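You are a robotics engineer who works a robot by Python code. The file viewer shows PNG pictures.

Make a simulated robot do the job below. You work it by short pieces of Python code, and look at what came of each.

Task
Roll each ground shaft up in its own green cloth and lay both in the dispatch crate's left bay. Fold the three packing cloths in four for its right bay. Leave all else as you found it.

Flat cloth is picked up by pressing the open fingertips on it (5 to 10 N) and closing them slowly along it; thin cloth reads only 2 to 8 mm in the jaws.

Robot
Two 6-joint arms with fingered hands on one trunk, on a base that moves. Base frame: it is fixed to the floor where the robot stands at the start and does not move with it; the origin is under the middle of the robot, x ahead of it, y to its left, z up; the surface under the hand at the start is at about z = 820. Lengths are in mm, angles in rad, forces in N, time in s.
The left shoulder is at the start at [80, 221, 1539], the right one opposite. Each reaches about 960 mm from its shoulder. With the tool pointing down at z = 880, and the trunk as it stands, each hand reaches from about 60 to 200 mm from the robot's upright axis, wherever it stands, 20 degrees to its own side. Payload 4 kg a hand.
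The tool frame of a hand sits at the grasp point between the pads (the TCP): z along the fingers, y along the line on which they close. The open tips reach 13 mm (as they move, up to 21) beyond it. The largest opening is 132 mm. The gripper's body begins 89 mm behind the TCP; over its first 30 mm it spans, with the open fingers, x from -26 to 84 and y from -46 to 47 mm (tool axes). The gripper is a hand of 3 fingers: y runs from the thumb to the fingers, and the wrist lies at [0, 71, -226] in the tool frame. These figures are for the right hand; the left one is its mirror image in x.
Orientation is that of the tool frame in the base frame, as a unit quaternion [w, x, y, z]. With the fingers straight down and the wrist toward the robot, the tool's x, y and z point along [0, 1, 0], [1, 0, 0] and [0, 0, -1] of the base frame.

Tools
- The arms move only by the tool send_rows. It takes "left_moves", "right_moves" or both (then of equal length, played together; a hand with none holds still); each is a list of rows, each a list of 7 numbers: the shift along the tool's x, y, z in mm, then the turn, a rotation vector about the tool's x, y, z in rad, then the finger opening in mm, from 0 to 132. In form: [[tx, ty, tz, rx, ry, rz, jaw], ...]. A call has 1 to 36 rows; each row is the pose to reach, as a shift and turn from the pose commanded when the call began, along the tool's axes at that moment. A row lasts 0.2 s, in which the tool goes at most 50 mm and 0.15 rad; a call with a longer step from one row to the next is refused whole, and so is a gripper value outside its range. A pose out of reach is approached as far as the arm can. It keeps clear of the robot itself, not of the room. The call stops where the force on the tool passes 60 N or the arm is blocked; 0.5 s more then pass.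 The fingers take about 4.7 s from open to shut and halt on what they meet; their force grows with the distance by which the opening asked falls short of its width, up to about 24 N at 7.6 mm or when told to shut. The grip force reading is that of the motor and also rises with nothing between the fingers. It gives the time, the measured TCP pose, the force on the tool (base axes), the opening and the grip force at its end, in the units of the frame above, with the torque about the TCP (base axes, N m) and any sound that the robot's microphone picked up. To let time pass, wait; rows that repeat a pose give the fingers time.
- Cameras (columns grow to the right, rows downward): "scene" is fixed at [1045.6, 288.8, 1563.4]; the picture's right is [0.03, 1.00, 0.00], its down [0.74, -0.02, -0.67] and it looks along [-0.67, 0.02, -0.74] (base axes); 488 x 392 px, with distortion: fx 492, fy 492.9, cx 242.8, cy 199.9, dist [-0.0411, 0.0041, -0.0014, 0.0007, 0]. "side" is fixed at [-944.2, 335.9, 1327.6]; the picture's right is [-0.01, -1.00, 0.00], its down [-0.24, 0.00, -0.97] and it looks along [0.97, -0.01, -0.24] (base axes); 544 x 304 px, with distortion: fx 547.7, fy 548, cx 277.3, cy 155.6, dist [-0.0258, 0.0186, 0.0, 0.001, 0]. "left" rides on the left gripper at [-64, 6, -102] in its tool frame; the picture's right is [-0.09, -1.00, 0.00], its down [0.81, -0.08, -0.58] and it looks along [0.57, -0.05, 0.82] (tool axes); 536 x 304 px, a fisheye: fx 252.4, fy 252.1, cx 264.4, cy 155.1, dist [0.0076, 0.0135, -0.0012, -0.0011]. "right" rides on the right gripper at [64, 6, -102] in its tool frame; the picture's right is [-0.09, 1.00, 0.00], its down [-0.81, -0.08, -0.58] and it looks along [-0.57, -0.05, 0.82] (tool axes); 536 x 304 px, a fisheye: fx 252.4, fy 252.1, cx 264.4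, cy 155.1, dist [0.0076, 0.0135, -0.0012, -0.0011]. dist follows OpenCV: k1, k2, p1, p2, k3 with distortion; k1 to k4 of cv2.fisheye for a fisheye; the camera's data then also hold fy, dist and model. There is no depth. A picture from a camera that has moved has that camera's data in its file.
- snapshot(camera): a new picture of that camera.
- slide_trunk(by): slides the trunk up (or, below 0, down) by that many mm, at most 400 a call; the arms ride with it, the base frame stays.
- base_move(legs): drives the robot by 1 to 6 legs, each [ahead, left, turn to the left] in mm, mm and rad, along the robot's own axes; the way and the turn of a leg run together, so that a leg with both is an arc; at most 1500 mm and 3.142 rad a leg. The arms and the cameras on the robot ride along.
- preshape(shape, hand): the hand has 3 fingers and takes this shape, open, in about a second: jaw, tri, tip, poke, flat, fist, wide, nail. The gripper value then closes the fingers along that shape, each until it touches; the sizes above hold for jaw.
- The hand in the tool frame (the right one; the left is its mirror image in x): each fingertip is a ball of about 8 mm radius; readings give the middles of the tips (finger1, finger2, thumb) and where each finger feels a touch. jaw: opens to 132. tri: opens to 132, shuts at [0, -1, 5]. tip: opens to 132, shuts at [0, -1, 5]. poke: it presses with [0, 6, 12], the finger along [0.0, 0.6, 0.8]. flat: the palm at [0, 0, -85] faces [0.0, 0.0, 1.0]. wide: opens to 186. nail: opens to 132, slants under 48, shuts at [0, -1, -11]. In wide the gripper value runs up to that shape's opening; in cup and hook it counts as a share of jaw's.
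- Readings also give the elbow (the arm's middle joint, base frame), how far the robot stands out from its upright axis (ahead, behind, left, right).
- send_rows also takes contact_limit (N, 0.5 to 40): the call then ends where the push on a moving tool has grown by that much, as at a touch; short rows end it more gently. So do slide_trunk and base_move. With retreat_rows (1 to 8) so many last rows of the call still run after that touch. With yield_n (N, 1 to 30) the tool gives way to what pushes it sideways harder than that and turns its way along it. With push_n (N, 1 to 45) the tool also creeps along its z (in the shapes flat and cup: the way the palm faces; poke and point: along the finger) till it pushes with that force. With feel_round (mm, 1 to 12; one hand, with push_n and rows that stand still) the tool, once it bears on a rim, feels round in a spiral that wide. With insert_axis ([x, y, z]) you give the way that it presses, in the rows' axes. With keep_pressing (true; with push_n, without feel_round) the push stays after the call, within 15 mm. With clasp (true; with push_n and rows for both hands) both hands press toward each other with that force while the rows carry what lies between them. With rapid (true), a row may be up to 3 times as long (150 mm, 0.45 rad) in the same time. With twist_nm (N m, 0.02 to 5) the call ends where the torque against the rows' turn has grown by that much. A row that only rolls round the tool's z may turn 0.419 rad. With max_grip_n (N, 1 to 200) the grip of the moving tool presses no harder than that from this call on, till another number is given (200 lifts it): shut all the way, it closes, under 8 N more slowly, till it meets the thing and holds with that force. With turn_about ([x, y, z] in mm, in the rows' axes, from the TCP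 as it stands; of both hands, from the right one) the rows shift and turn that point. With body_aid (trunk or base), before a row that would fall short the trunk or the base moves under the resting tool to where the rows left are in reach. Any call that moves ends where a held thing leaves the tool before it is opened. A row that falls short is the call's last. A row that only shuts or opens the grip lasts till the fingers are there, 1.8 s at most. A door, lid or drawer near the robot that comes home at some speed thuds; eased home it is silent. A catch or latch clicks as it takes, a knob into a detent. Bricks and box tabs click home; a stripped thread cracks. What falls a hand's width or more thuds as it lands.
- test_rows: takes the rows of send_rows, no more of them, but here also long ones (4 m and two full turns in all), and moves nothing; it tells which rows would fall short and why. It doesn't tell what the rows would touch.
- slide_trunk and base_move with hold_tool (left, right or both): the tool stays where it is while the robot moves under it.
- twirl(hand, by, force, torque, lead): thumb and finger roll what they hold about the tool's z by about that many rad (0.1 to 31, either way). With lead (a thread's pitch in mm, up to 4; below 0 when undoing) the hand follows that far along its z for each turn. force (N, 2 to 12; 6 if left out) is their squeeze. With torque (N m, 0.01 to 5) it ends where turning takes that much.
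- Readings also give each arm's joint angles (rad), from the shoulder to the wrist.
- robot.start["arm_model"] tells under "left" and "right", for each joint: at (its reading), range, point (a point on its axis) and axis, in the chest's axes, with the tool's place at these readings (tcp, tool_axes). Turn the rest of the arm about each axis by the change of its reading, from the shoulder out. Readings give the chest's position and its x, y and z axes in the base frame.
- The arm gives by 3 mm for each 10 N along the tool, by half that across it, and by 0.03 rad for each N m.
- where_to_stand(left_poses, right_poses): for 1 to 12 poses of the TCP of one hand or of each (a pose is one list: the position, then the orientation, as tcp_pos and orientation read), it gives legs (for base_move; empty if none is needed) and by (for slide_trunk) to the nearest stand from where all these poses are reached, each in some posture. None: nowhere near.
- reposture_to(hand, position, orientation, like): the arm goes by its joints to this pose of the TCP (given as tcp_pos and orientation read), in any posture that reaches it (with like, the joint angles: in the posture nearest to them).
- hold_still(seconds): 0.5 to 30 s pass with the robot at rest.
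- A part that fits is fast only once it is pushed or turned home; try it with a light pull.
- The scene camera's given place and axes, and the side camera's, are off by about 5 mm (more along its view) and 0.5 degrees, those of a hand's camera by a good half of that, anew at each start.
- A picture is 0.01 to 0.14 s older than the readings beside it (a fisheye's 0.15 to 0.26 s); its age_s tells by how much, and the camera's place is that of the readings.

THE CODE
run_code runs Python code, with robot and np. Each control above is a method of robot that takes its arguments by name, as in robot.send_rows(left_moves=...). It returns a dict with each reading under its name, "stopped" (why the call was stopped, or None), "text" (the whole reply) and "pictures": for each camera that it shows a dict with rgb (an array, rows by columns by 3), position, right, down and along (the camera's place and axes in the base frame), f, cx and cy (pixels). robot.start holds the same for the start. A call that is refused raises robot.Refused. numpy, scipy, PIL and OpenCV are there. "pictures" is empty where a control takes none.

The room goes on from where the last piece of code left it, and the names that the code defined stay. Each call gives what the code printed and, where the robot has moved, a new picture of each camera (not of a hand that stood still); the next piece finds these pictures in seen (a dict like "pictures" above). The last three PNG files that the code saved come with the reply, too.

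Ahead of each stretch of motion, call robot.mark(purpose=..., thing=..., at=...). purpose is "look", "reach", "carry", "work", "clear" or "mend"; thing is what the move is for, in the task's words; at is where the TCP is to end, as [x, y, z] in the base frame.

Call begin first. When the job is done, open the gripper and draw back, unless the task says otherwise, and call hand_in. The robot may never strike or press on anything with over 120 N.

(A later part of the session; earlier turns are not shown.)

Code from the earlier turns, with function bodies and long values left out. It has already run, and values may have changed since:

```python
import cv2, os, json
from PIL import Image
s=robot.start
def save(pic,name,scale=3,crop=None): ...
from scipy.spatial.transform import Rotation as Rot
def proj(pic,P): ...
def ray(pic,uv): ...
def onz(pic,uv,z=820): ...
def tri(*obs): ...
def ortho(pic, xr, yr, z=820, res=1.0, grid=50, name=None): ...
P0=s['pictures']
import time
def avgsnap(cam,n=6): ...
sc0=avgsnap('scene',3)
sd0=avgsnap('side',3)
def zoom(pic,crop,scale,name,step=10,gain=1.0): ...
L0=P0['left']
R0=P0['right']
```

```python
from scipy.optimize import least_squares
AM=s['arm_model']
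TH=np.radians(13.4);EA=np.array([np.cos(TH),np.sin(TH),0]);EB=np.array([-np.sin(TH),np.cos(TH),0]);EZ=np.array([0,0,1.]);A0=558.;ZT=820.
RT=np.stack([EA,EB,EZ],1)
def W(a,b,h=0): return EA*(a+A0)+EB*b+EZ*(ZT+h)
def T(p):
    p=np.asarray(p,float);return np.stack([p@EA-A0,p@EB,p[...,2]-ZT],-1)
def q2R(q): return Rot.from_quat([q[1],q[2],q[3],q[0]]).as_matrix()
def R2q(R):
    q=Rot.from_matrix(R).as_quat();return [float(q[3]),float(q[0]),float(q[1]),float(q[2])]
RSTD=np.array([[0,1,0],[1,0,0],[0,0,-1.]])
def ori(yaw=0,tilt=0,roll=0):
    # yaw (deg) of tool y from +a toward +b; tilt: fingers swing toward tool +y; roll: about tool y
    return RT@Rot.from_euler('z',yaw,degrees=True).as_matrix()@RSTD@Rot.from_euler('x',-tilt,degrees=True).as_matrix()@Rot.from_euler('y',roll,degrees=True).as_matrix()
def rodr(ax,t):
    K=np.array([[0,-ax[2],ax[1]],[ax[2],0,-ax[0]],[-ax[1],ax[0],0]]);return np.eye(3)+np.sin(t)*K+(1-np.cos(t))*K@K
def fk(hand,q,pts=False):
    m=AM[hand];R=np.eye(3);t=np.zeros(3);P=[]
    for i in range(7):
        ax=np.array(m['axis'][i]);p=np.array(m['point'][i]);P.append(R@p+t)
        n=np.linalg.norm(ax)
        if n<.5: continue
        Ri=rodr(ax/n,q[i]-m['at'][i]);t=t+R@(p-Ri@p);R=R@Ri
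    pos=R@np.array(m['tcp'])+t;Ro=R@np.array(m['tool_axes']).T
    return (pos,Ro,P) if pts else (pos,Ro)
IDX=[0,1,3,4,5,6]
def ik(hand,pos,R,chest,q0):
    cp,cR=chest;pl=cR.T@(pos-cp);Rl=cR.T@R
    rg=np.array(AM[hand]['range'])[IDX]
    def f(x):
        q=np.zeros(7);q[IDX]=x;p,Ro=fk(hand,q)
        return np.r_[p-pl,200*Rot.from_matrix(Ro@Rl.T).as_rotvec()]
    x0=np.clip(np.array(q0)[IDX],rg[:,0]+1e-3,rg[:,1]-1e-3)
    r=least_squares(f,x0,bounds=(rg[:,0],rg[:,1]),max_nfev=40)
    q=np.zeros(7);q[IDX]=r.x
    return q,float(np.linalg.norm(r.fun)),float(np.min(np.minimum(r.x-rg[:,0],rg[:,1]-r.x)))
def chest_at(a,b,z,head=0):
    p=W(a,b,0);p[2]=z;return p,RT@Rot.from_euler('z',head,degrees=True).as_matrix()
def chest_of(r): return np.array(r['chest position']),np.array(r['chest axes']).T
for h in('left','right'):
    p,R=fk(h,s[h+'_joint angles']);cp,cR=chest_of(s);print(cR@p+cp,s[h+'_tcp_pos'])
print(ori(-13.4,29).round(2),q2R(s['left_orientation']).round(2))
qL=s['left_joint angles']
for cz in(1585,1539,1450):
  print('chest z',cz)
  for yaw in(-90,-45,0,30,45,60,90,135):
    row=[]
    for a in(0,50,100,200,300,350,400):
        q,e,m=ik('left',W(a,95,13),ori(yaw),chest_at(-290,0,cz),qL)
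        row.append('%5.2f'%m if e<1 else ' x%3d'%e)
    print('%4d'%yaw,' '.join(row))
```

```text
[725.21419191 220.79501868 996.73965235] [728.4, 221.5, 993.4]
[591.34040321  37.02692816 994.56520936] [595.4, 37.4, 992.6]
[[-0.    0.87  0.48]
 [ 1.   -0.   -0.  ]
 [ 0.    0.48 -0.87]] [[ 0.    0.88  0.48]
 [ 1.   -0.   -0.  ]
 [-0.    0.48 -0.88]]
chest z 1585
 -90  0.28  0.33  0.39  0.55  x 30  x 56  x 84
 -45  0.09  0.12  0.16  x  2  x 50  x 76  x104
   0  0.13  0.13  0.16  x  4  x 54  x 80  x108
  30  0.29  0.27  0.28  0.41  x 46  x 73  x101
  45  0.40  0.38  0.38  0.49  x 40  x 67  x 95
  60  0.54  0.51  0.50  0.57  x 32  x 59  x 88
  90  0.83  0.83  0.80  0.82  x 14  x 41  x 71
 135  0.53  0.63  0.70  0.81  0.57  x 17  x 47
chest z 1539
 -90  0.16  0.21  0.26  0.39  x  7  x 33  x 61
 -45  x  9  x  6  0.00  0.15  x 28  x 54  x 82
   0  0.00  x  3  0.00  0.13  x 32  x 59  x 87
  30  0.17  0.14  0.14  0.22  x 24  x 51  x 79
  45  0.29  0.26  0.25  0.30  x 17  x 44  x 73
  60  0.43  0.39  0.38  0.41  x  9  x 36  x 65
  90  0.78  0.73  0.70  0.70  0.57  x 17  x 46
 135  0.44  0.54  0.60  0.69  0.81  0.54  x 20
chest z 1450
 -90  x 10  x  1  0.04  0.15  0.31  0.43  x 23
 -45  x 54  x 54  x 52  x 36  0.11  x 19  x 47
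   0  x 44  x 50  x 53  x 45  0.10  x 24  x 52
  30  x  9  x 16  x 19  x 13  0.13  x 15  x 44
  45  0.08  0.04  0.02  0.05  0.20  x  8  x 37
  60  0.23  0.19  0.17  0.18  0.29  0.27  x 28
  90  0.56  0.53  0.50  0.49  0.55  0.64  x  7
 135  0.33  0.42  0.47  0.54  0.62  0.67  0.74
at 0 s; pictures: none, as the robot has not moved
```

```python
from scipy.spatial.transform import Slerp
def interp(p0,R0,p1,R1,n):
    sl=Slerp([0,1],Rot.from_matrix([R0,R1]))
    return [(p0+(p1-p0)*t,sl(t).as_matrix()) for t in np.linspace(0,1,n+1)[1:]]
def chain(hand,keys,chest,q0,n=5,verbose=True):
    q=np.array(q0);p,R=fk(hand,q);p=chest[1]@p+chest[0];R=chest[1]@R;out=[]
    for name,p1,R1 in keys:
        worst=0;mm=9
        for pp,RR in interp(p,R,p1,R1,n):
            q,e,m=ik(hand,pp,RR,chest,q);worst=max(worst,e);mm=min(mm,m)
        out.append((name,round(e),round(worst),round(m,2),q[IDX].round(2).tolist()));p,R=p1,R1
        if verbose: print('  ',out[-1])
    return out
print(ori(90,0,80).round(2),ori(90,0,-80).round(2))
for ar,cz in((-200,1539),(-250,1480),(-150,1539)):
    print(ar,cz)
    keys=[('pre',W(92,350,120),ori(90)),('grasp',W(92,350,32),ori(90)),('place0',W(115,135,16),ori(0,10)),('pinch',W(48,250,13),ori(90)),
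      ('roll0',W(125,135,45),ori(90,0,-80)),('roll1',W(370,135,45),ori(90,0,-80)),('rollT',W(125,135,80),ori(0,85)),('rollT1',W(370,135,80),ori(0,85)),('grab',W(335,135,22),ori(0,15)),('cr1',W(450,40,35),ori(0,25)),('cr2',W(550,40,35),ori(0,25))]
    chain('left',keys,chest_at(ar,135,cz),qL)
```

```text
[[-0.17 -0.23 -0.96]
 [-0.04  0.97 -0.23]
 [ 0.98  0.   -0.17]] [[-0.17 -0.23  0.96]
 [-0.04  0.97  0.23]
 [-0.98  0.   -0.17]]
-200 1539
   ('pre', 0, 3, 0.2, [0.3, -0.42, 2.05, 0.69, -1.81, 1.38])
   ('grasp', 0, 0, 0.39, [0.3, -0.38, 1.76, 0.66, -1.62, 1.23])
   ('place0', 0, 0, 0.19, [-0.68, -0.06, 1.46, 0.33, -1.82, 0.7])
   ('pinch', 0, 0, 0.66, [-0.2, -0.49, 1.77, 0.73, -1.23, 1.53])
   ('roll0', 84, 84, 0.0, [-1.0, -0.47, 1.59, -1.17, -0.12, 3.0])
   ('roll1', 0, 0, 0.56, [-0.5, 0.17, 0.6, -0.32, 0.69, 1.91])
   ('rollT', 0, 0, 0.43, [-1.43, -0.29, 1.42, 2.28, 1.17, -1.34])
   ('rollT1', 0, 0, 0.54, [-0.67, 0.05, 1.09, 2.33, 0.65, -1.92])
   ('grab', 108, 108, 0.0, [-0.62, 0.45, 0.72, 2.86, 1.53, -2.59])
   ('cr1', 92, 99, 0.0, [-0.65, 0.85, 0.03, 2.86, 0.93, -2.4])
   ('cr2', 128, 128, 0.0, [-0.55, 0.86, 0.11, 2.86, 0.9, -2.53])
-250 1480
   ('pre', 0, 13, 0.07, [0.24, -0.27, 2.12, 0.73, -1.94, 1.57])
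   ('grasp', 0, 0, 0.27, [0.24, -0.28, 1.87, 0.69, -1.74, 1.39])
   ('place0', 0, 0, 0.01, [-0.6, 0.02, 1.55, 0.32, -2.0, 0.67])
   ('pinch', 0, 0, 0.59, [-0.15, -0.41, 1.9, 0.7, -1.42, 1.64])
   ('roll0', 0, 0, 0.77, [-1.1, -0.37, 1.39, 0.79, 0.56, 1.03])
   ('roll1', 0, 0, 0.8, [-0.44, 0.12, 0.91, -0.61, 0.48, 2.21])
   ('rollT', 0, 0, 0.65, [-1.22, -0.33, 1.65, -0.81, -1.14, 1.51])
   ('rollT1', 0, 0, 1.2, [-0.59, 0.09, 1.23, -0.63, -0.74, 0.94])
   ('grab', 0, 0, 0.25, [-0.4, 0.58, 0.77, 0.17, -1.76, 0.4])
   ('cr1', 43, 43, 0.18, [-0.49, 0.91, 0.21, 0.14, -1.23, 0.42])
   ('cr2', 104, 104, 0.18, [-0.42, 0.93, 0.21, 0.13, -1.1, 0.33])
-150 1539
   ('pre', 0, 6, 0.19, [0.38, -0.55, 2.13, 0.66, -1.82, 1.28])
   ('grasp', 0, 0, 0.38, [0.38, -0.5, 1.84, 0.64, -1.63, 1.14])
   ('place0', 0, 0, 0.23, [-0.79, -0.16, 1.56, 0.37, -1.78, 0.8])
   ('pinch', 0, 0, 0.55, [-0.27, -0.61, 1.83, 0.75, -1.14, 1.55])
   ('roll0', 99, 99, 0.0, [-1.21, -0.51, 1.65, -1.1, -0.29, 3.0])
   ('roll1', 0, 85, 0.77, [-0.59, 0.02, 0.8, -0.19, 0.63, 1.83])
   ('rollT', 0, 0, 0.21, [-1.66, -0.29, 1.43, 2.33, 1.32, -1.19])
   ('rollT1', 0, 0, 0.56, [-0.77, -0.05, 1.21, 2.3, 0.72, -1.84])
   ('grab', 113, 113, 0.0, [-0.69, 0.27, 1.0, 2.86, 1.63, -2.56])
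   ('cr1', 85, 109, 0.0, [-0.71, 0.83, 0.03, 2.86, 0.97, -2.32])
   ('cr2', 107, 107, 0.0, [-0.6, 0.86, 0.06, 2.86, 0.91, -2.46])
at 0 s; pictures: none, as the robot has not moved
```

```python
from scipy.ndimage import gaussian_filter1d
ST={'r':s};CMD={};JAW={'left':132.,'right':132.};TIPS=[];LOG=[]
def meas(h,r=None):
    r=r or ST['r'];return np.array(r[h+'_tcp_pos'],float),q2R(r[h+'_orientation'])
def sync(hs=('left','right')):
    for h in hs: CMD[h]=meas(h)
sync()
def upd(r):
    ST['r']=r;LOG.append(r)
    for h in('left','right'):
        if h+'_fingertips' in r: TIPS.append((h,r.get(h+'_shape'),r[h+'_opening'],r[h+'_fingertips']))
    return r
def rep(r=None,hs=('left','right')):
    r=r or ST['r']
    print('t',r['time'],'stopped:',r['stopped'])
    for h in hs:
        p,R=meas(h,r)
        print(' ',h,'abh',T(p).round(1),'F',(RT.T@np.array(r[h+'_contact_force'])).round(1),'open',r[h+'_opening'],'grip',r[h+'_gripper_force'],'q',np.array(r[h+'_joint angles'])[IDX].round(2))
    ex=[l for l in r['text'].split('\n') if not any(l.startswith(k) for k in('time','left_tcp','left_ori','left_contact','left_moment','left_open','left_grip','left_shape','left_fingertips','left_joint','left_elbow','right_tcp','right_ori','right_contact','right_moment','right_open','right_grip','right_shape','right_fingertips','right_joint','right_elbow','trunk travel','robot x','stands out','chest'))]
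    if ex: print('  |',' | '.join(ex))
def plan(keys,v=40.,w=.12,sig=.8,durs=None):
    # keys: {hand:[(pos,R,jaw),...]} with equally many keys; returns {hand:[(pos,R,jaw) per row]}
    hs=list(keys);K=len(keys[hs[0]]);full={}
    for h in hs:
        L=[(CMD[h][0],CMD[h][1],JAW[h])]
        for k in keys[h]:
            k=list(k)+[None]*(3-len(k));L.append(tuple(L[-1][i] if k[i] is None else k[i] for i in range(3)))
        full[h]=L
    vs=np.broadcast_to(v,K)
    d=[]
    for i in range(K):
        c=.3
        for h in hs:
            a,b=full[h][i],full[h][i+1]
            c=max(c,np.linalg.norm(b[0]-a[0])/vs[i],Rot.from_matrix(a[1].T@b[1]).magnitude()/w,abs(b[2]-a[2])/5.6)
        d.append(c if durs is None or durs[i] is None else durs[i])
    pad=1.5*sig;tk=np.r_[0,np.cumsum(d)];N=int(np.ceil(tk[-1]+2*pad-1e-6));tk=pad+tk*(N-2*pad)/tk[-1]
    tt=np.arange(0,N*10+1)/10;tc=np.clip(tt,tk[0],tk[-1]);out={}
    for h in hs:
        L=full[h];P=np.stack([np.interp(tc,tk,[k[0][j] for k in L]) for j in range(3)],1)
        Q=Slerp(tk,Rot.from_matrix([k[1] for k in L]))(tc).as_quat()
        for i in range(1,len(Q)):
            if Q[i]@Q[i-1]<0:Q[i]*=-1
        J=np.interp(tc,tk,[k[2] for k in L])
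        if sig>0:
            P=gaussian_filter1d(P,sig*10,axis=0,mode='nearest',truncate=1.5);Q=gaussian_filter1d(Q,sig*10,axis=0,mode='nearest',truncate=1.5)
        out[h]=[(P[i],Rot.from_quat(Q[i]).as_matrix(),float(J[i])) for i in range(10,N*10+1,10)]
        out[h][-1]=L[-1]
    return out
def torows(h,seq):
    p0,R0=CMD[h]
    return [[*map(float,R0.T@(p-p0)),*map(float,Rot.from_matrix(R0.T@R).as_rotvec()),float(np.clip(j,0,132))] for p,R,j in seq]
def simik(pl,chest=None):
    for h,seq in pl.items():
        q=np.array(ST['r'][h+'_joint angles']);ch=chest or chest_of(ST['r']);we=0;mm=9;dq=0;wi=0
        for i,(p,R,j) in enumerate(seq):
            q2,e,m=ik(h,p,R,ch,q)
            if e>we: we=e;wi=i
            mm=min(mm,m);dq=max(dq,np.abs(q2-q).max());q=q2
        print(' ik',h,'rows',len(seq),'worst',round(we,1),'at',wi,'margin',round(mm,2),'dq',round(dq,2),q[IDX].round(2))
def test(pl):
    n=len(next(iter(pl.values())));ii=np.unique(np.linspace(0,n-1,min(n,36)).round().astype(int))
    r=robot.test_rows(**{h+'_moves':torows(h,[pl[h][i] for i in ii]) for h in pl});print(r['text']);return r
def run(pl,quiet=False,**kw):
    n=len(next(iter(pl.values())));parts=int(np.ceil(n/36));cut=np.linspace(0,n,parts+1).round().astype(int)
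    for a,b in zip(cut[:-1],cut[1:]):
        r=upd(robot.send_rows(**{h+'_moves':torows(h,pl[h][a:b]) for h in pl},**kw))
        for h in pl:
            p,R,j=pl[h][b-1];JAW[h]=j;pm,Rm=meas(h)
            F=np.array(r[h+'_contact_force'])
            if r['stopped'] or 'push_n' in kw or 'yield_n' in kw or 'body_aid' in kw or np.linalg.norm(pm-p)>4+.4*np.linalg.norm(F) or Rot.from_matrix(Rm.T@R).magnitude()>.05: CMD[h]=(pm,Rm)
            else: CMD[h]=(p,R)
        if r['stopped']: break
    if not quiet: rep(r,list(pl))
    return r
def mark(purpose,thing,at): robot.mark(purpose=purpose,thing=thing,at=[float(x) for x in at])
def base_to(a,b,head=0,**kw):
    x,y,t=ST['r']['robot x, y, heading'];g=W(a,b);tg=TH+np.radians(head);dt=tg-t
    d=np.array([g[0]-x,g[1]-y]);c,s_=np.cos(t),np.sin(t);d=np.array([c*d[0]+s_*d[1],-s_*d[0]+c*d[1]])
    if abs(dt)>1e-3:
        M=np.array([[np.sin(dt),-(1-np.cos(dt))],[1-np.cos(dt),np.sin(dt)]])/dt;d=np.linalg.solve(M,d)
    r=upd(robot.base_move(legs=[[float(d[0]),float(d[1]),float(dt)]],**kw));sync();rep(r)
    x,y,t=r['robot x, y, heading'];print('  base ab',T([x,y,0])[:2].round(1),'head',round(np.degrees(t-TH),1),'chest z',r['chest position'][2]);return r
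pl=plan({'left':[(np.array([400,200,1000.]),ori(15,22))],'right':[(np.array([360,-170,1000.]),ori(-35,22))]})
simik(pl);r=test(pl)
```

```text
ik left rows 11 worst 22.4 at 8 margin 0.0 dq 0.18 [-0.11 -0.25  2.1   0.19 -2.01  0.68]
 ik right rows 11 worst 52.7 at 3 margin 0.0 dq 0.93 [-0.23 -0.35  2.18  0.19 -2.01  0.68]
left hand would fall short: row 5, 6, 7, 8, 9, 10, 11 (row 5: joint 5 at its end (1 is at the shoulder); short by 30.0 mm and 0.052 rad; no clear posture reaches the last pose from here; it does with the base 200.0 mm ahead and 0.0 to the left; it does with the tool turned by [0.122, -0.227, 0.0] rad about the base axes; with body_aid the robot looks for a place from which the rows are in reach)
right hand would fall short: row 1, 2, 3, 4, 5, 6, 7, 8, 9, 10, 11 (row 1: joint 5 at its end (1 is at the shoulder); short by 6.0 mm and 0.017 rad; no clear posture reaches the last pose from here; it does with the base 100.0 mm ahead and 0.0 to the left; it does with the tool turned by [0.087, -0.227, 0.07] rad about the base axes; with body_aid the robot looks for a place from which the rows are in reach)
left fingertips at the last pose, as now bent (base frame): [[466.0, 222.0, 1024.0], [455.0, 243.0, 1024.0], [339.0, 166.0, 969.0]]
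right fingertips at the last pose, as now bent (base frame): [[428.0, -186.0, 1024.0], [419.0, -209.0, 1024.0], [295.0, -146.0, 969.0]]
at 0 s; pictures: scene, side
```

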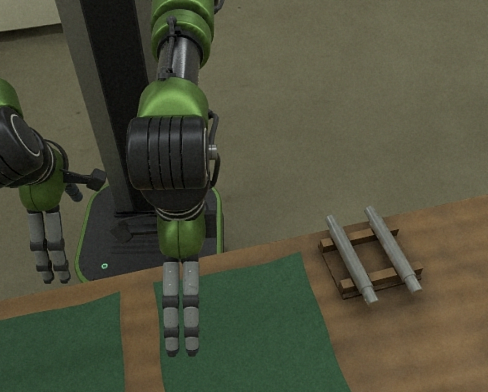

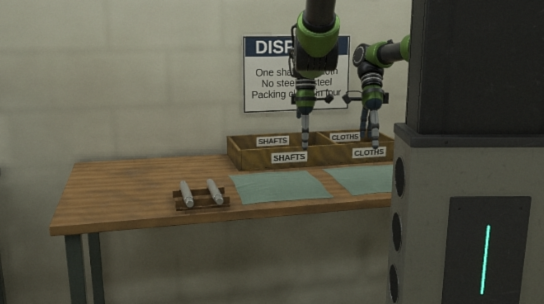

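```python
pl=plan({'left':[(np.array([560,215,995.]),ori(-10,36),110),(np.array([400,210,990.]),ori(-5,42),95)],
         'right':[(np.array([545,-10,995.]),ori(-14,27),132),(np.array([390,-150,990.]),ori(-15,42),132)]})
simik(pl);r=test(pl)
if 'short' not in r['text']:
    mark('reach','ground shaft',pl['left'][-1][0]);r=run(pl)
    save(r['pictures']['left'],'a.png');save(r['pictures']['right'],'b.png');P1=r['pictures']
```

```text
ik left rows 12 worst 0.0 at 1 margin 0.1 dq 0.22 [-0.11 -0.42  2.17 -0.01 -1.72  0.26]
 ik right rows 12 worst 22.0 at 2 margin 0.0 dq 0.41 [-0.33 -0.42  2.17 -0.01 -1.72  0.36]
right hand would fall short: row 2, 3, 4, 5, 6, 7, 8, 9, 10, 11, 12 (row 2: joint 5 at its end (1 is at the shoulder); short by 14.0 mm and 0.087 rad; another posture of the arm reaches the last pose; with body_aid the robot looks for a place from which the rows are in reach)
left fingertips at the last pose, as now bent (base frame): [[458.0, 205.0, 1037.0], [454.0, 229.0, 1037.0], [346.0, 201.0, 937.0]]
right fingertips at the last pose, as now bent (base frame): [[446.0, -141.0, 1037.0], [446.0, -165.0, 1037.0], [335.0, -150.0, 937.0]]
at 0 s; pictures: scene, side
```

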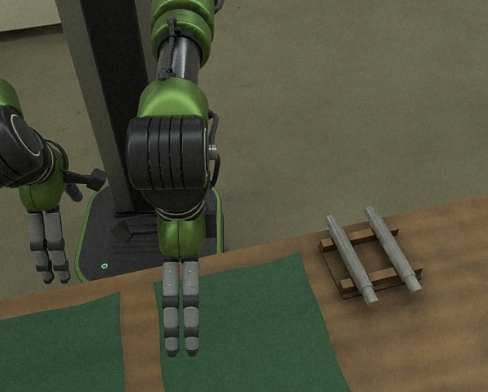

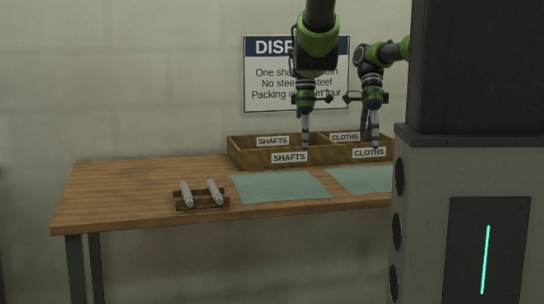

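```python
def jkeys(h,p1,R1,j1=None,n=4,q1=None,lift=0):
    ch=chest_of(ST['r']);q0,e0,_=ik(h,*CMD[h],ch,ST['r'][h+'_joint angles'])
    q=q0
    if q1 is None:
        for pp,RR in interp(*CMD[h],p1,R1,6): q,e,m=ik(h,pp,RR,ch,q)
    else: q,e,m=ik(h,p1,R1,ch,q1)
    if e>1: print('jkeys: target not reached',h,round(e,1))
    pa,Ra=fk(h,q0);off=CMD[h][0]-(ch[1]@pa+ch[0]);out=[];j1=JAW[h] if j1 is None else j1
    for t in np.linspace(0,1,n+1)[1:-1]:
        p,R=fk(h,q0+(q-q0)*t);out.append((ch[1]@p+ch[0]+off*(1-t)+EZ*lift*np.sin(np.pi*t),ch[1]@R,JAW[h]+(j1-JAW[h])*t))
    return out+[(p1,R1,j1)]
pl=plan({'left':jkeys('left',np.array([400,210,990.]),ori(-5,42),95,lift=20),
         'right':jkeys('right',np.array([390,-150,990.]),ori(-15,42),132)})
simik(pl);r=test(pl);print([round(x[0][2]) for x in pl['right']],[round(x[0][2]) for x in pl['left']])
if 'short' not in r['text']:
    mark('reach','ground shaft',pl['left'][-1][0]);r=run(pl)
    save(r['pictures']['left'],'a.png');save(r['pictures']['right'],'b.png');P1=r['pictures']
```

```text
ik left rows 12 worst 0.0 at 10 margin 0.2 dq 0.16 [-0.11 -0.42  2.17 -0.01 -1.72  0.26]
 ik right rows 12 worst 0.0 at 11 margin 0.02 dq 0.19 [-0.33 -0.42  2.17 -0.01 -1.72  0.36]
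every row is in reach
left fingertips at the last pose, as now bent (base frame): [[458.0, 205.0, 1037.0], [454.0, 229.0, 1037.0], [346.0, 201.0, 937.0]]
right fingertips at the last pose, as now bent (base frame): [[446.0, -141.0, 1037.0], [446.0, -165.0, 1037.0], [335.0, -150.0, 937.0]]
[987, 966, 937, 918, 906, 905, 913, 927, 948, 971, 986, 990] [991, 983, 972, 964, 960, 959, 961, 966, 974, 983, 989, 990]
t 3.2 stopped: None
  left abh [-121.5  110.6  170.1] F [ 0.2 -1.2  0.2] open 94.5 grip 0.1 q [-0.12 -0.43  2.18 -0.01 -1.71  0.26]
  right abh [-215.2 -237.1  170.7] F [-2.7  2.7 -2.7] open 132.0 grip 0.0 q [-0.33 -0.43  2.18 -0.01 -1.72  0.35]
  | left joints allow a turn about the tool's z of: [3.491, -2.618] | right joints allow a turn about the tool's z of: [5.411, -5.76]
Traceback (most recent call last):
  File "code9", line 18, in <module>
    save(r['pictures']['left'],'a.png');save(r['pictures']['right'],'b.png');P1=r['pictures']
         ~~~~~~~~~~~~~^^^^^^^^
KeyError: 'left'
at 3 s; pictures: scene, right, left, side
```

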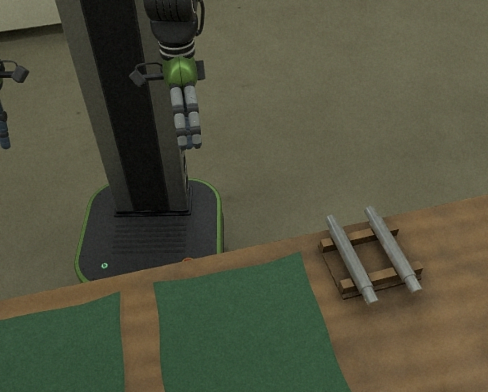

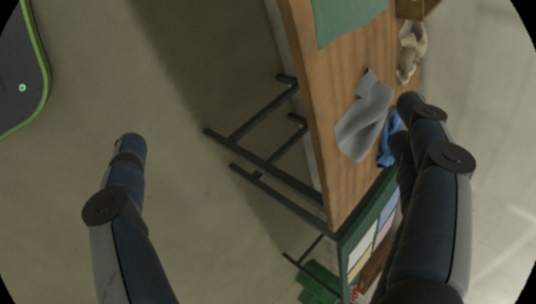

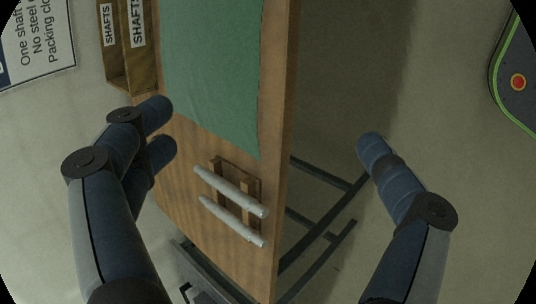

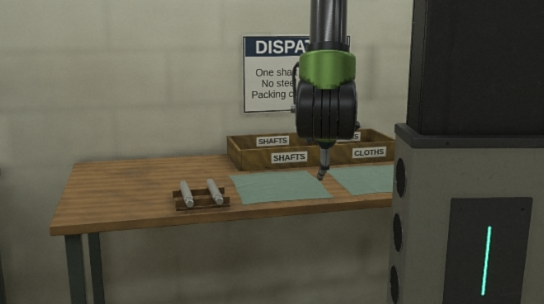

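```python
P1=dict(seen)
def tortho(pic,ar,br,h=0,res=1.0,grid=50,name=None,gain=1.0):
    as_=np.arange(ar[1],ar[0],-res);bs=np.arange(br[1],br[0],-res)
    A,B=np.meshgrid(as_,bs,indexing='ij')
    P=(A[...,None]+A0)*EA+B[...,None]*EB+EZ*(ZT+h)
    uv=proj(pic,P).astype(np.float32)
    im=cv2.remap(np.ascontiguousarray(pic['rgb']),uv[...,0],uv[...,1],cv2.INTER_CUBIC)
    im=np.clip(im.astype(float)*gain,0,255).astype(np.uint8)
    if grid:
        ov=im.copy();aa=range(int(np.ceil(ar[0]/grid))*grid,int(ar[1]),grid);bb=range(int(np.ceil(br[0]/grid))*grid,int(br[1]),grid)
        for x in aa: r=int(round((ar[1]-x)/res));cv2.line(ov,(0,r),(im.shape[1],r),(255,255,255),1)
        for y in bb: c=int(round((br[1]-y)/res));cv2.line(ov,(c,0),(c,im.shape[0]),(255,255,255),1)
        im=cv2.addWeighted(im,.85,ov,.15,0)
        for x in aa: cv2.putText(im,str(x),(0,int((ar[1]-x)/res)),0,.4,(255,255,0),1)
        for y in bb: cv2.putText(im,str(y),(int((br[1]-y)/res)-12,12),0,.4,(255,255,0),1)
    if name: Image.fromarray(im).save(name)
    return im
tortho(P1['right'],(-50,720),(-1000,-150),res=.8,name='a.png',gain=1.3)
tortho(P1['left'],(-50,720),(-50,850),res=.8,name='b.png',gain=1.3)
zoom(P1['side'],(200,100,420,220),6,'c.png',gain=1.3)
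print('legs',T(onz(P1['right'],[(204,131),(231,166)],0)).round(),T(onz(P1['left'],[(370,174),(354,221)],0)).round())
```

```text
legs [[   41.  -849.  -820.]
 [   76. -1160.  -820.]] [[  42.  739. -820.]
 [  44. 1074. -820.]]
at 3 s; pictures: a.png, b.png, c.png
```

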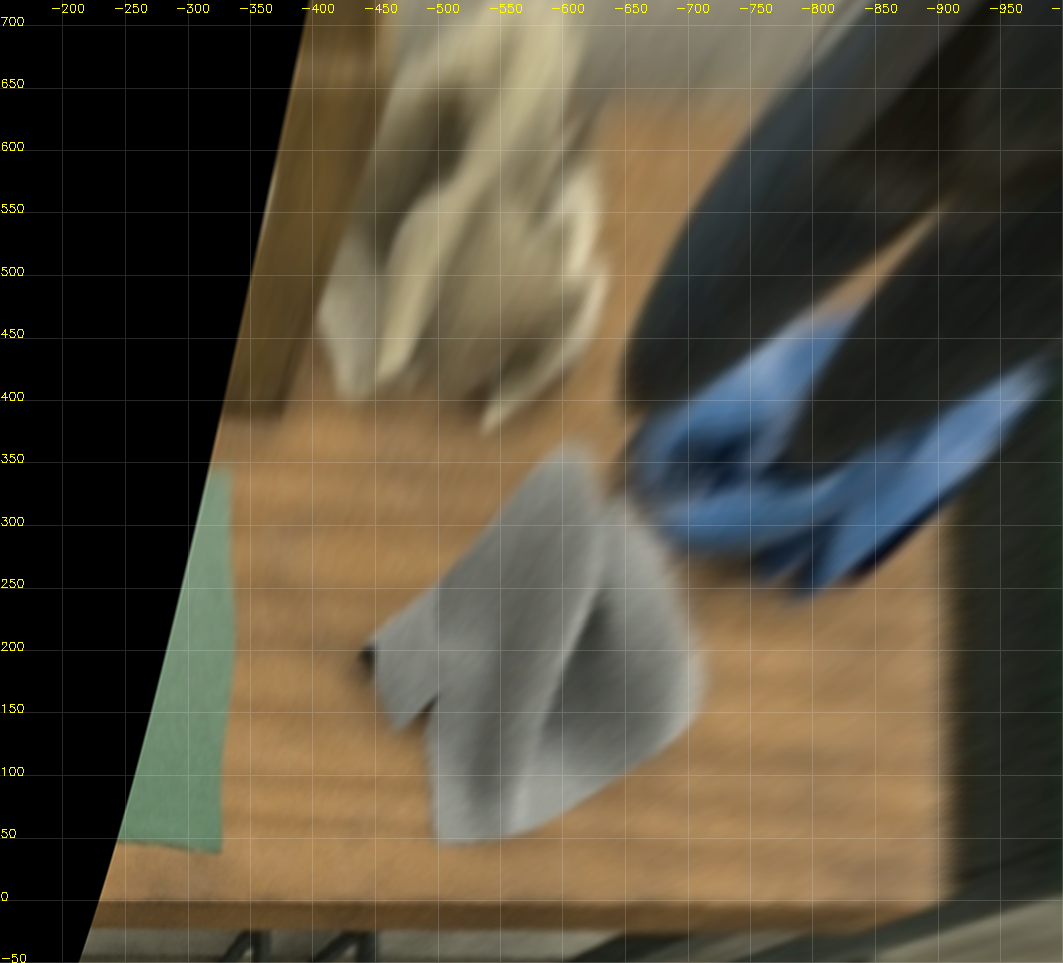

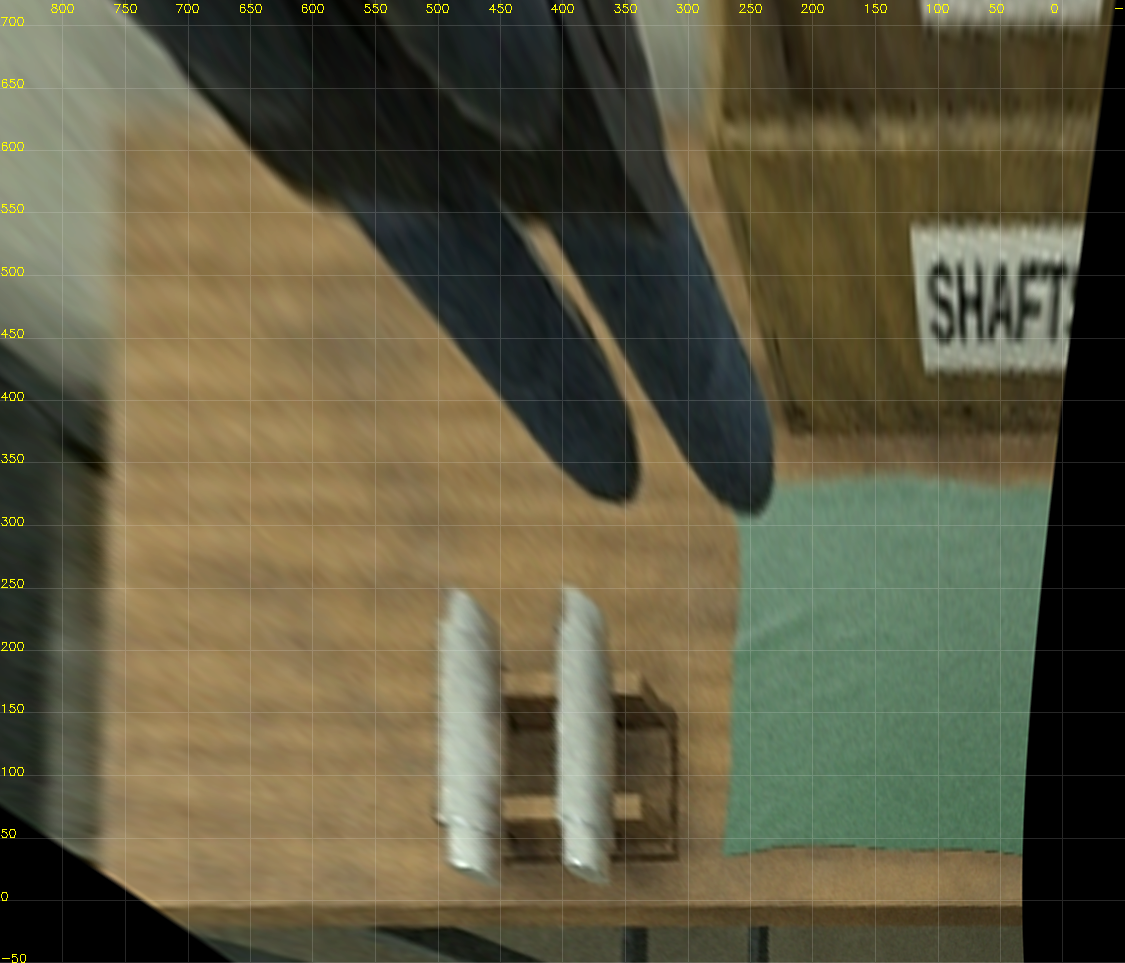

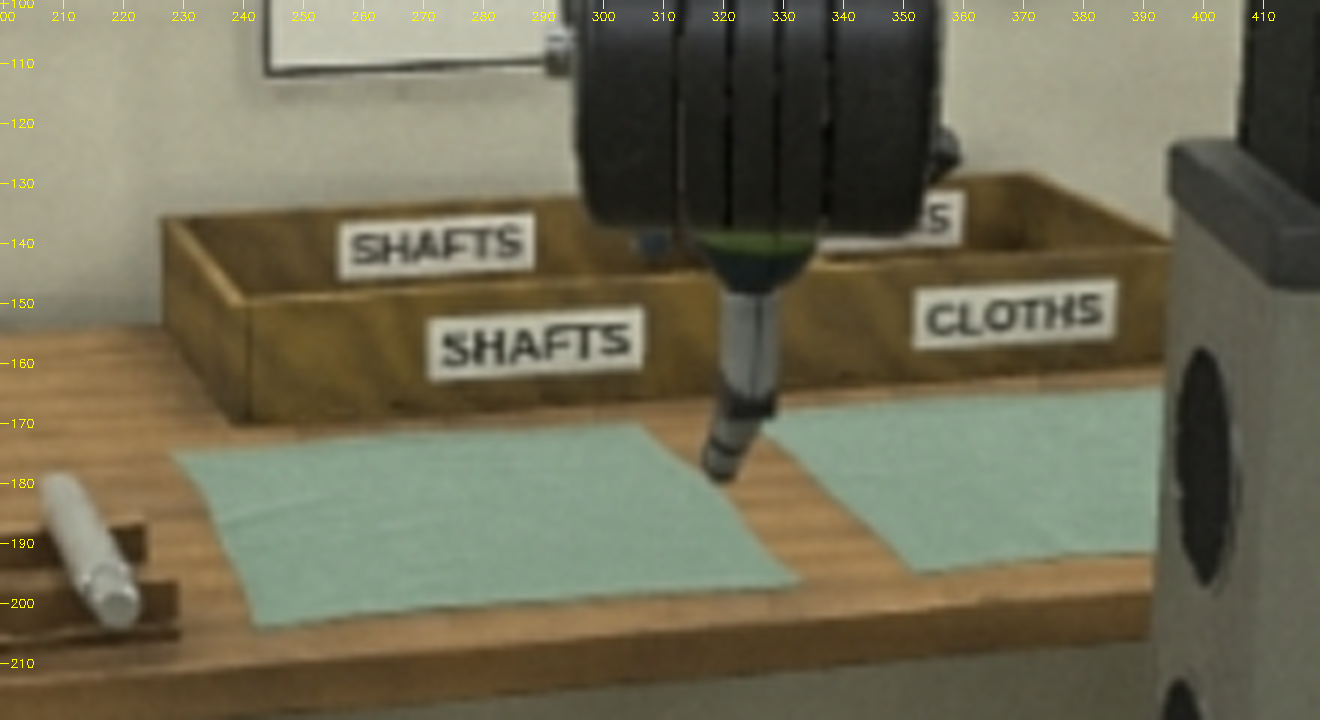

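```python
print('estop',tri((P1['left'],(518,82)),(R0,(131,14))))
print('led',tri((P1['right'],(23,87.5)),(R0,(148.3,84.3)),(P1['scene'],(104.3,266))))
zb=tri((P1['right'],(23,87.5)),(R0,(148.3,84.3)),(P1['scene'],(104.3,266)))[0][2]
print('column foot',onz(P1['scene'],[(117,215),(192,214)],zb).round())
zoom(P1['left'],(180,140,290,260),9,'a.png',gain=1.3)
zoom(P1['scene'],(0,0,260,300),4,'b.png',gain=1.5,step=20)
print(TIPS[-2:])
```

```text
estop (array([143.5, 135.9, 248.1]), [4.4, 4.4])
led (array([ 150.5, -127.2,  261.1]), [4.9, 1.0, 4.5])
column foot [[ -64. -112.  261.]
 [ -61.  148.  261.]]
[('left', 'jaw', 94.5, [[-11.6, 55.6, 5.6], [12.4, 56.0, 5.2], [0.7, -57.0, 3.6]]), ('right', 'jaw', 132.0, [[11.7, 74.0, 4.8], [-12.1, 73.8, 4.9], [-0.4, -75.4, 3.9]])]
at 3 s; pictures: a.png, b.png
```

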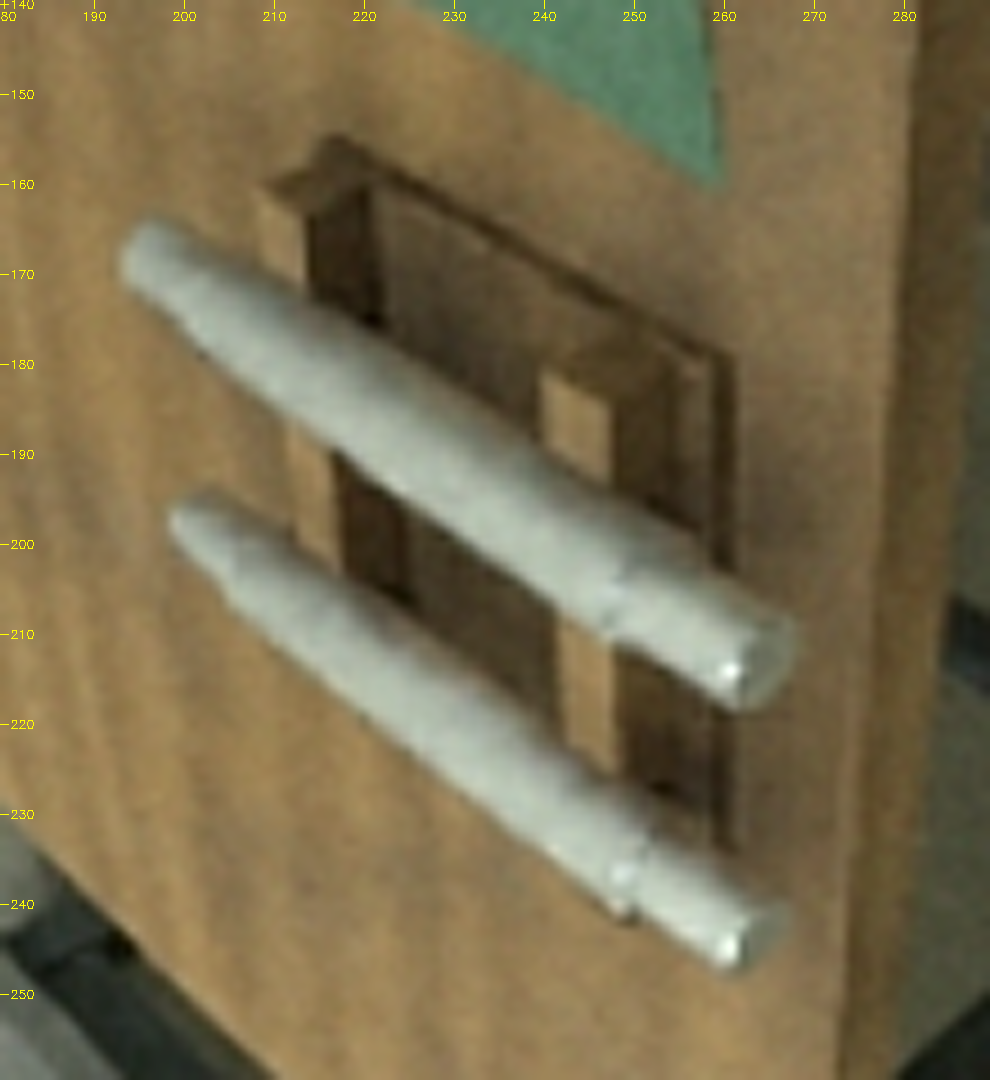

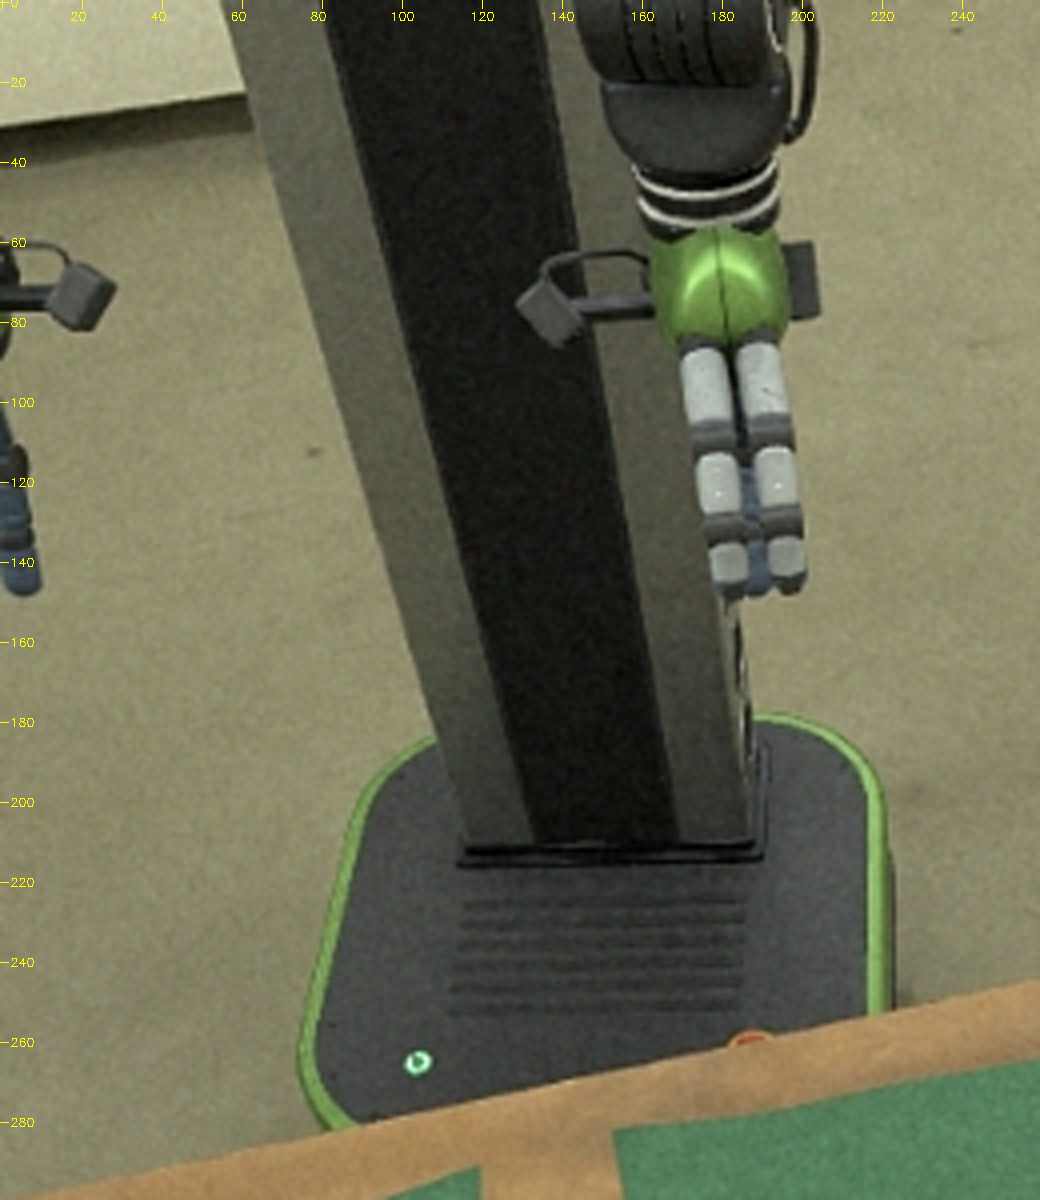

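```python
print('s1 near',T(tri((P1['left'],(264.2,213)),(sc0,(329,216.5)),(sd0,(219.2,201.3)))[0]).round(1))
print('s2 near',T(tri((P1['left'],(263.5,243.3)),(sc0,(368,208)),(sd0,(189.3,203.7)))[0]).round(1))
print('s1 far',tri((P1['left'],(196,167.5)),(sc0,(373,301.5)),(L0,(336,276))),T(tri((P1['left'],(196,167.5)),(sc0,(373,301.5)),(L0,(336,276)))[0]).round(1))
print('s2 far',T(tri((P1['left'],(201,197)),(sc0,(416.5,290.5)),(L0,(332.5,299)))[0]).round(1))
print('cloth NL',tri((P1['left'],(259.7,160.5)),(sc0,(300,251.3))))
mark('reach','ground shaft',W(157,400,170))
t0=time.time();r=base_to(-240,190);print(time.time()-t0)
```

```text
s1 near [ -0.8 348.8  34.3]
s2 near [ -1.1 429.2  33.7]
s1 far (array([642.9, 512.3, 851.3]), [5.5, 4.8, 0.9]) [186.1 349.4  31.3]
s2 far [185.9 430.   30.5]
cloth NL (array([514.4, 408.6, 819.2]), [4.7, 4.7])
t 5.8 stopped: None
  left abh [155.4 396.8 171.1] F [ 0.4 -0.3 -0.3] open 94.5 grip 0.0 q [-0.12 -0.43  2.18 -0.01 -1.71  0.26]
  right abh [144.7  37.  170.8] F [-3.7  1.8 -2.8] open 132.0 grip 0.2 q [-0.33 -0.43  2.18 -0.01 -1.72  0.35]
  base ab [-245.7  189. ] head 0.1 chest z 1538.7
0.6927549839019775
at 6 s; pictures: scene, right, left, side
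```

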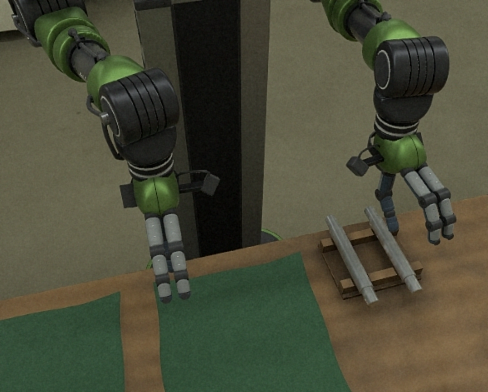

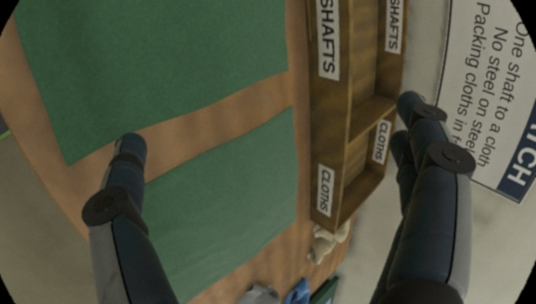

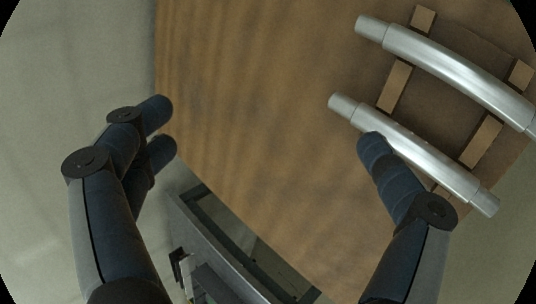

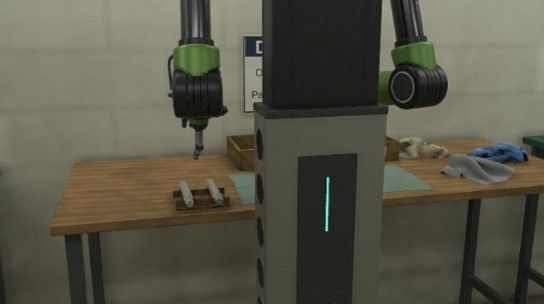

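```python
P2=dict(seen)
tortho(P2['left'],(-30,230),(280,500),h=32,res=.25,grid=10,name='a.png',gain=1.2)
tortho(P2['right'],(-30,700),(-450,200),h=0,res=.7,name='b.png',gain=1.3)
tortho(P2['scene'],(-30,300),(-250,500),h=0,res=.55,name='c.png',gain=1.3)
pl=plan({'left':[(W(105,362,125),ori(75,8),62),(W(93,349,85),ori(90),52)]})
simik(pl);r=test(pl)
```

```text
ik left rows 16 worst 0.0 at 2 margin 0.14 dq 0.12 [ 0.05 -0.32  1.88  0.7  -1.59  1.53]
every row is in reach
left fingertips at the last pose, as now bent (base frame): [[552.0, 549.0, 899.0], [528.0, 543.0, 899.0], [566.0, 436.0, 901.0]]
at 6 s; pictures: scene, side, a.png, b.png, c.png
```

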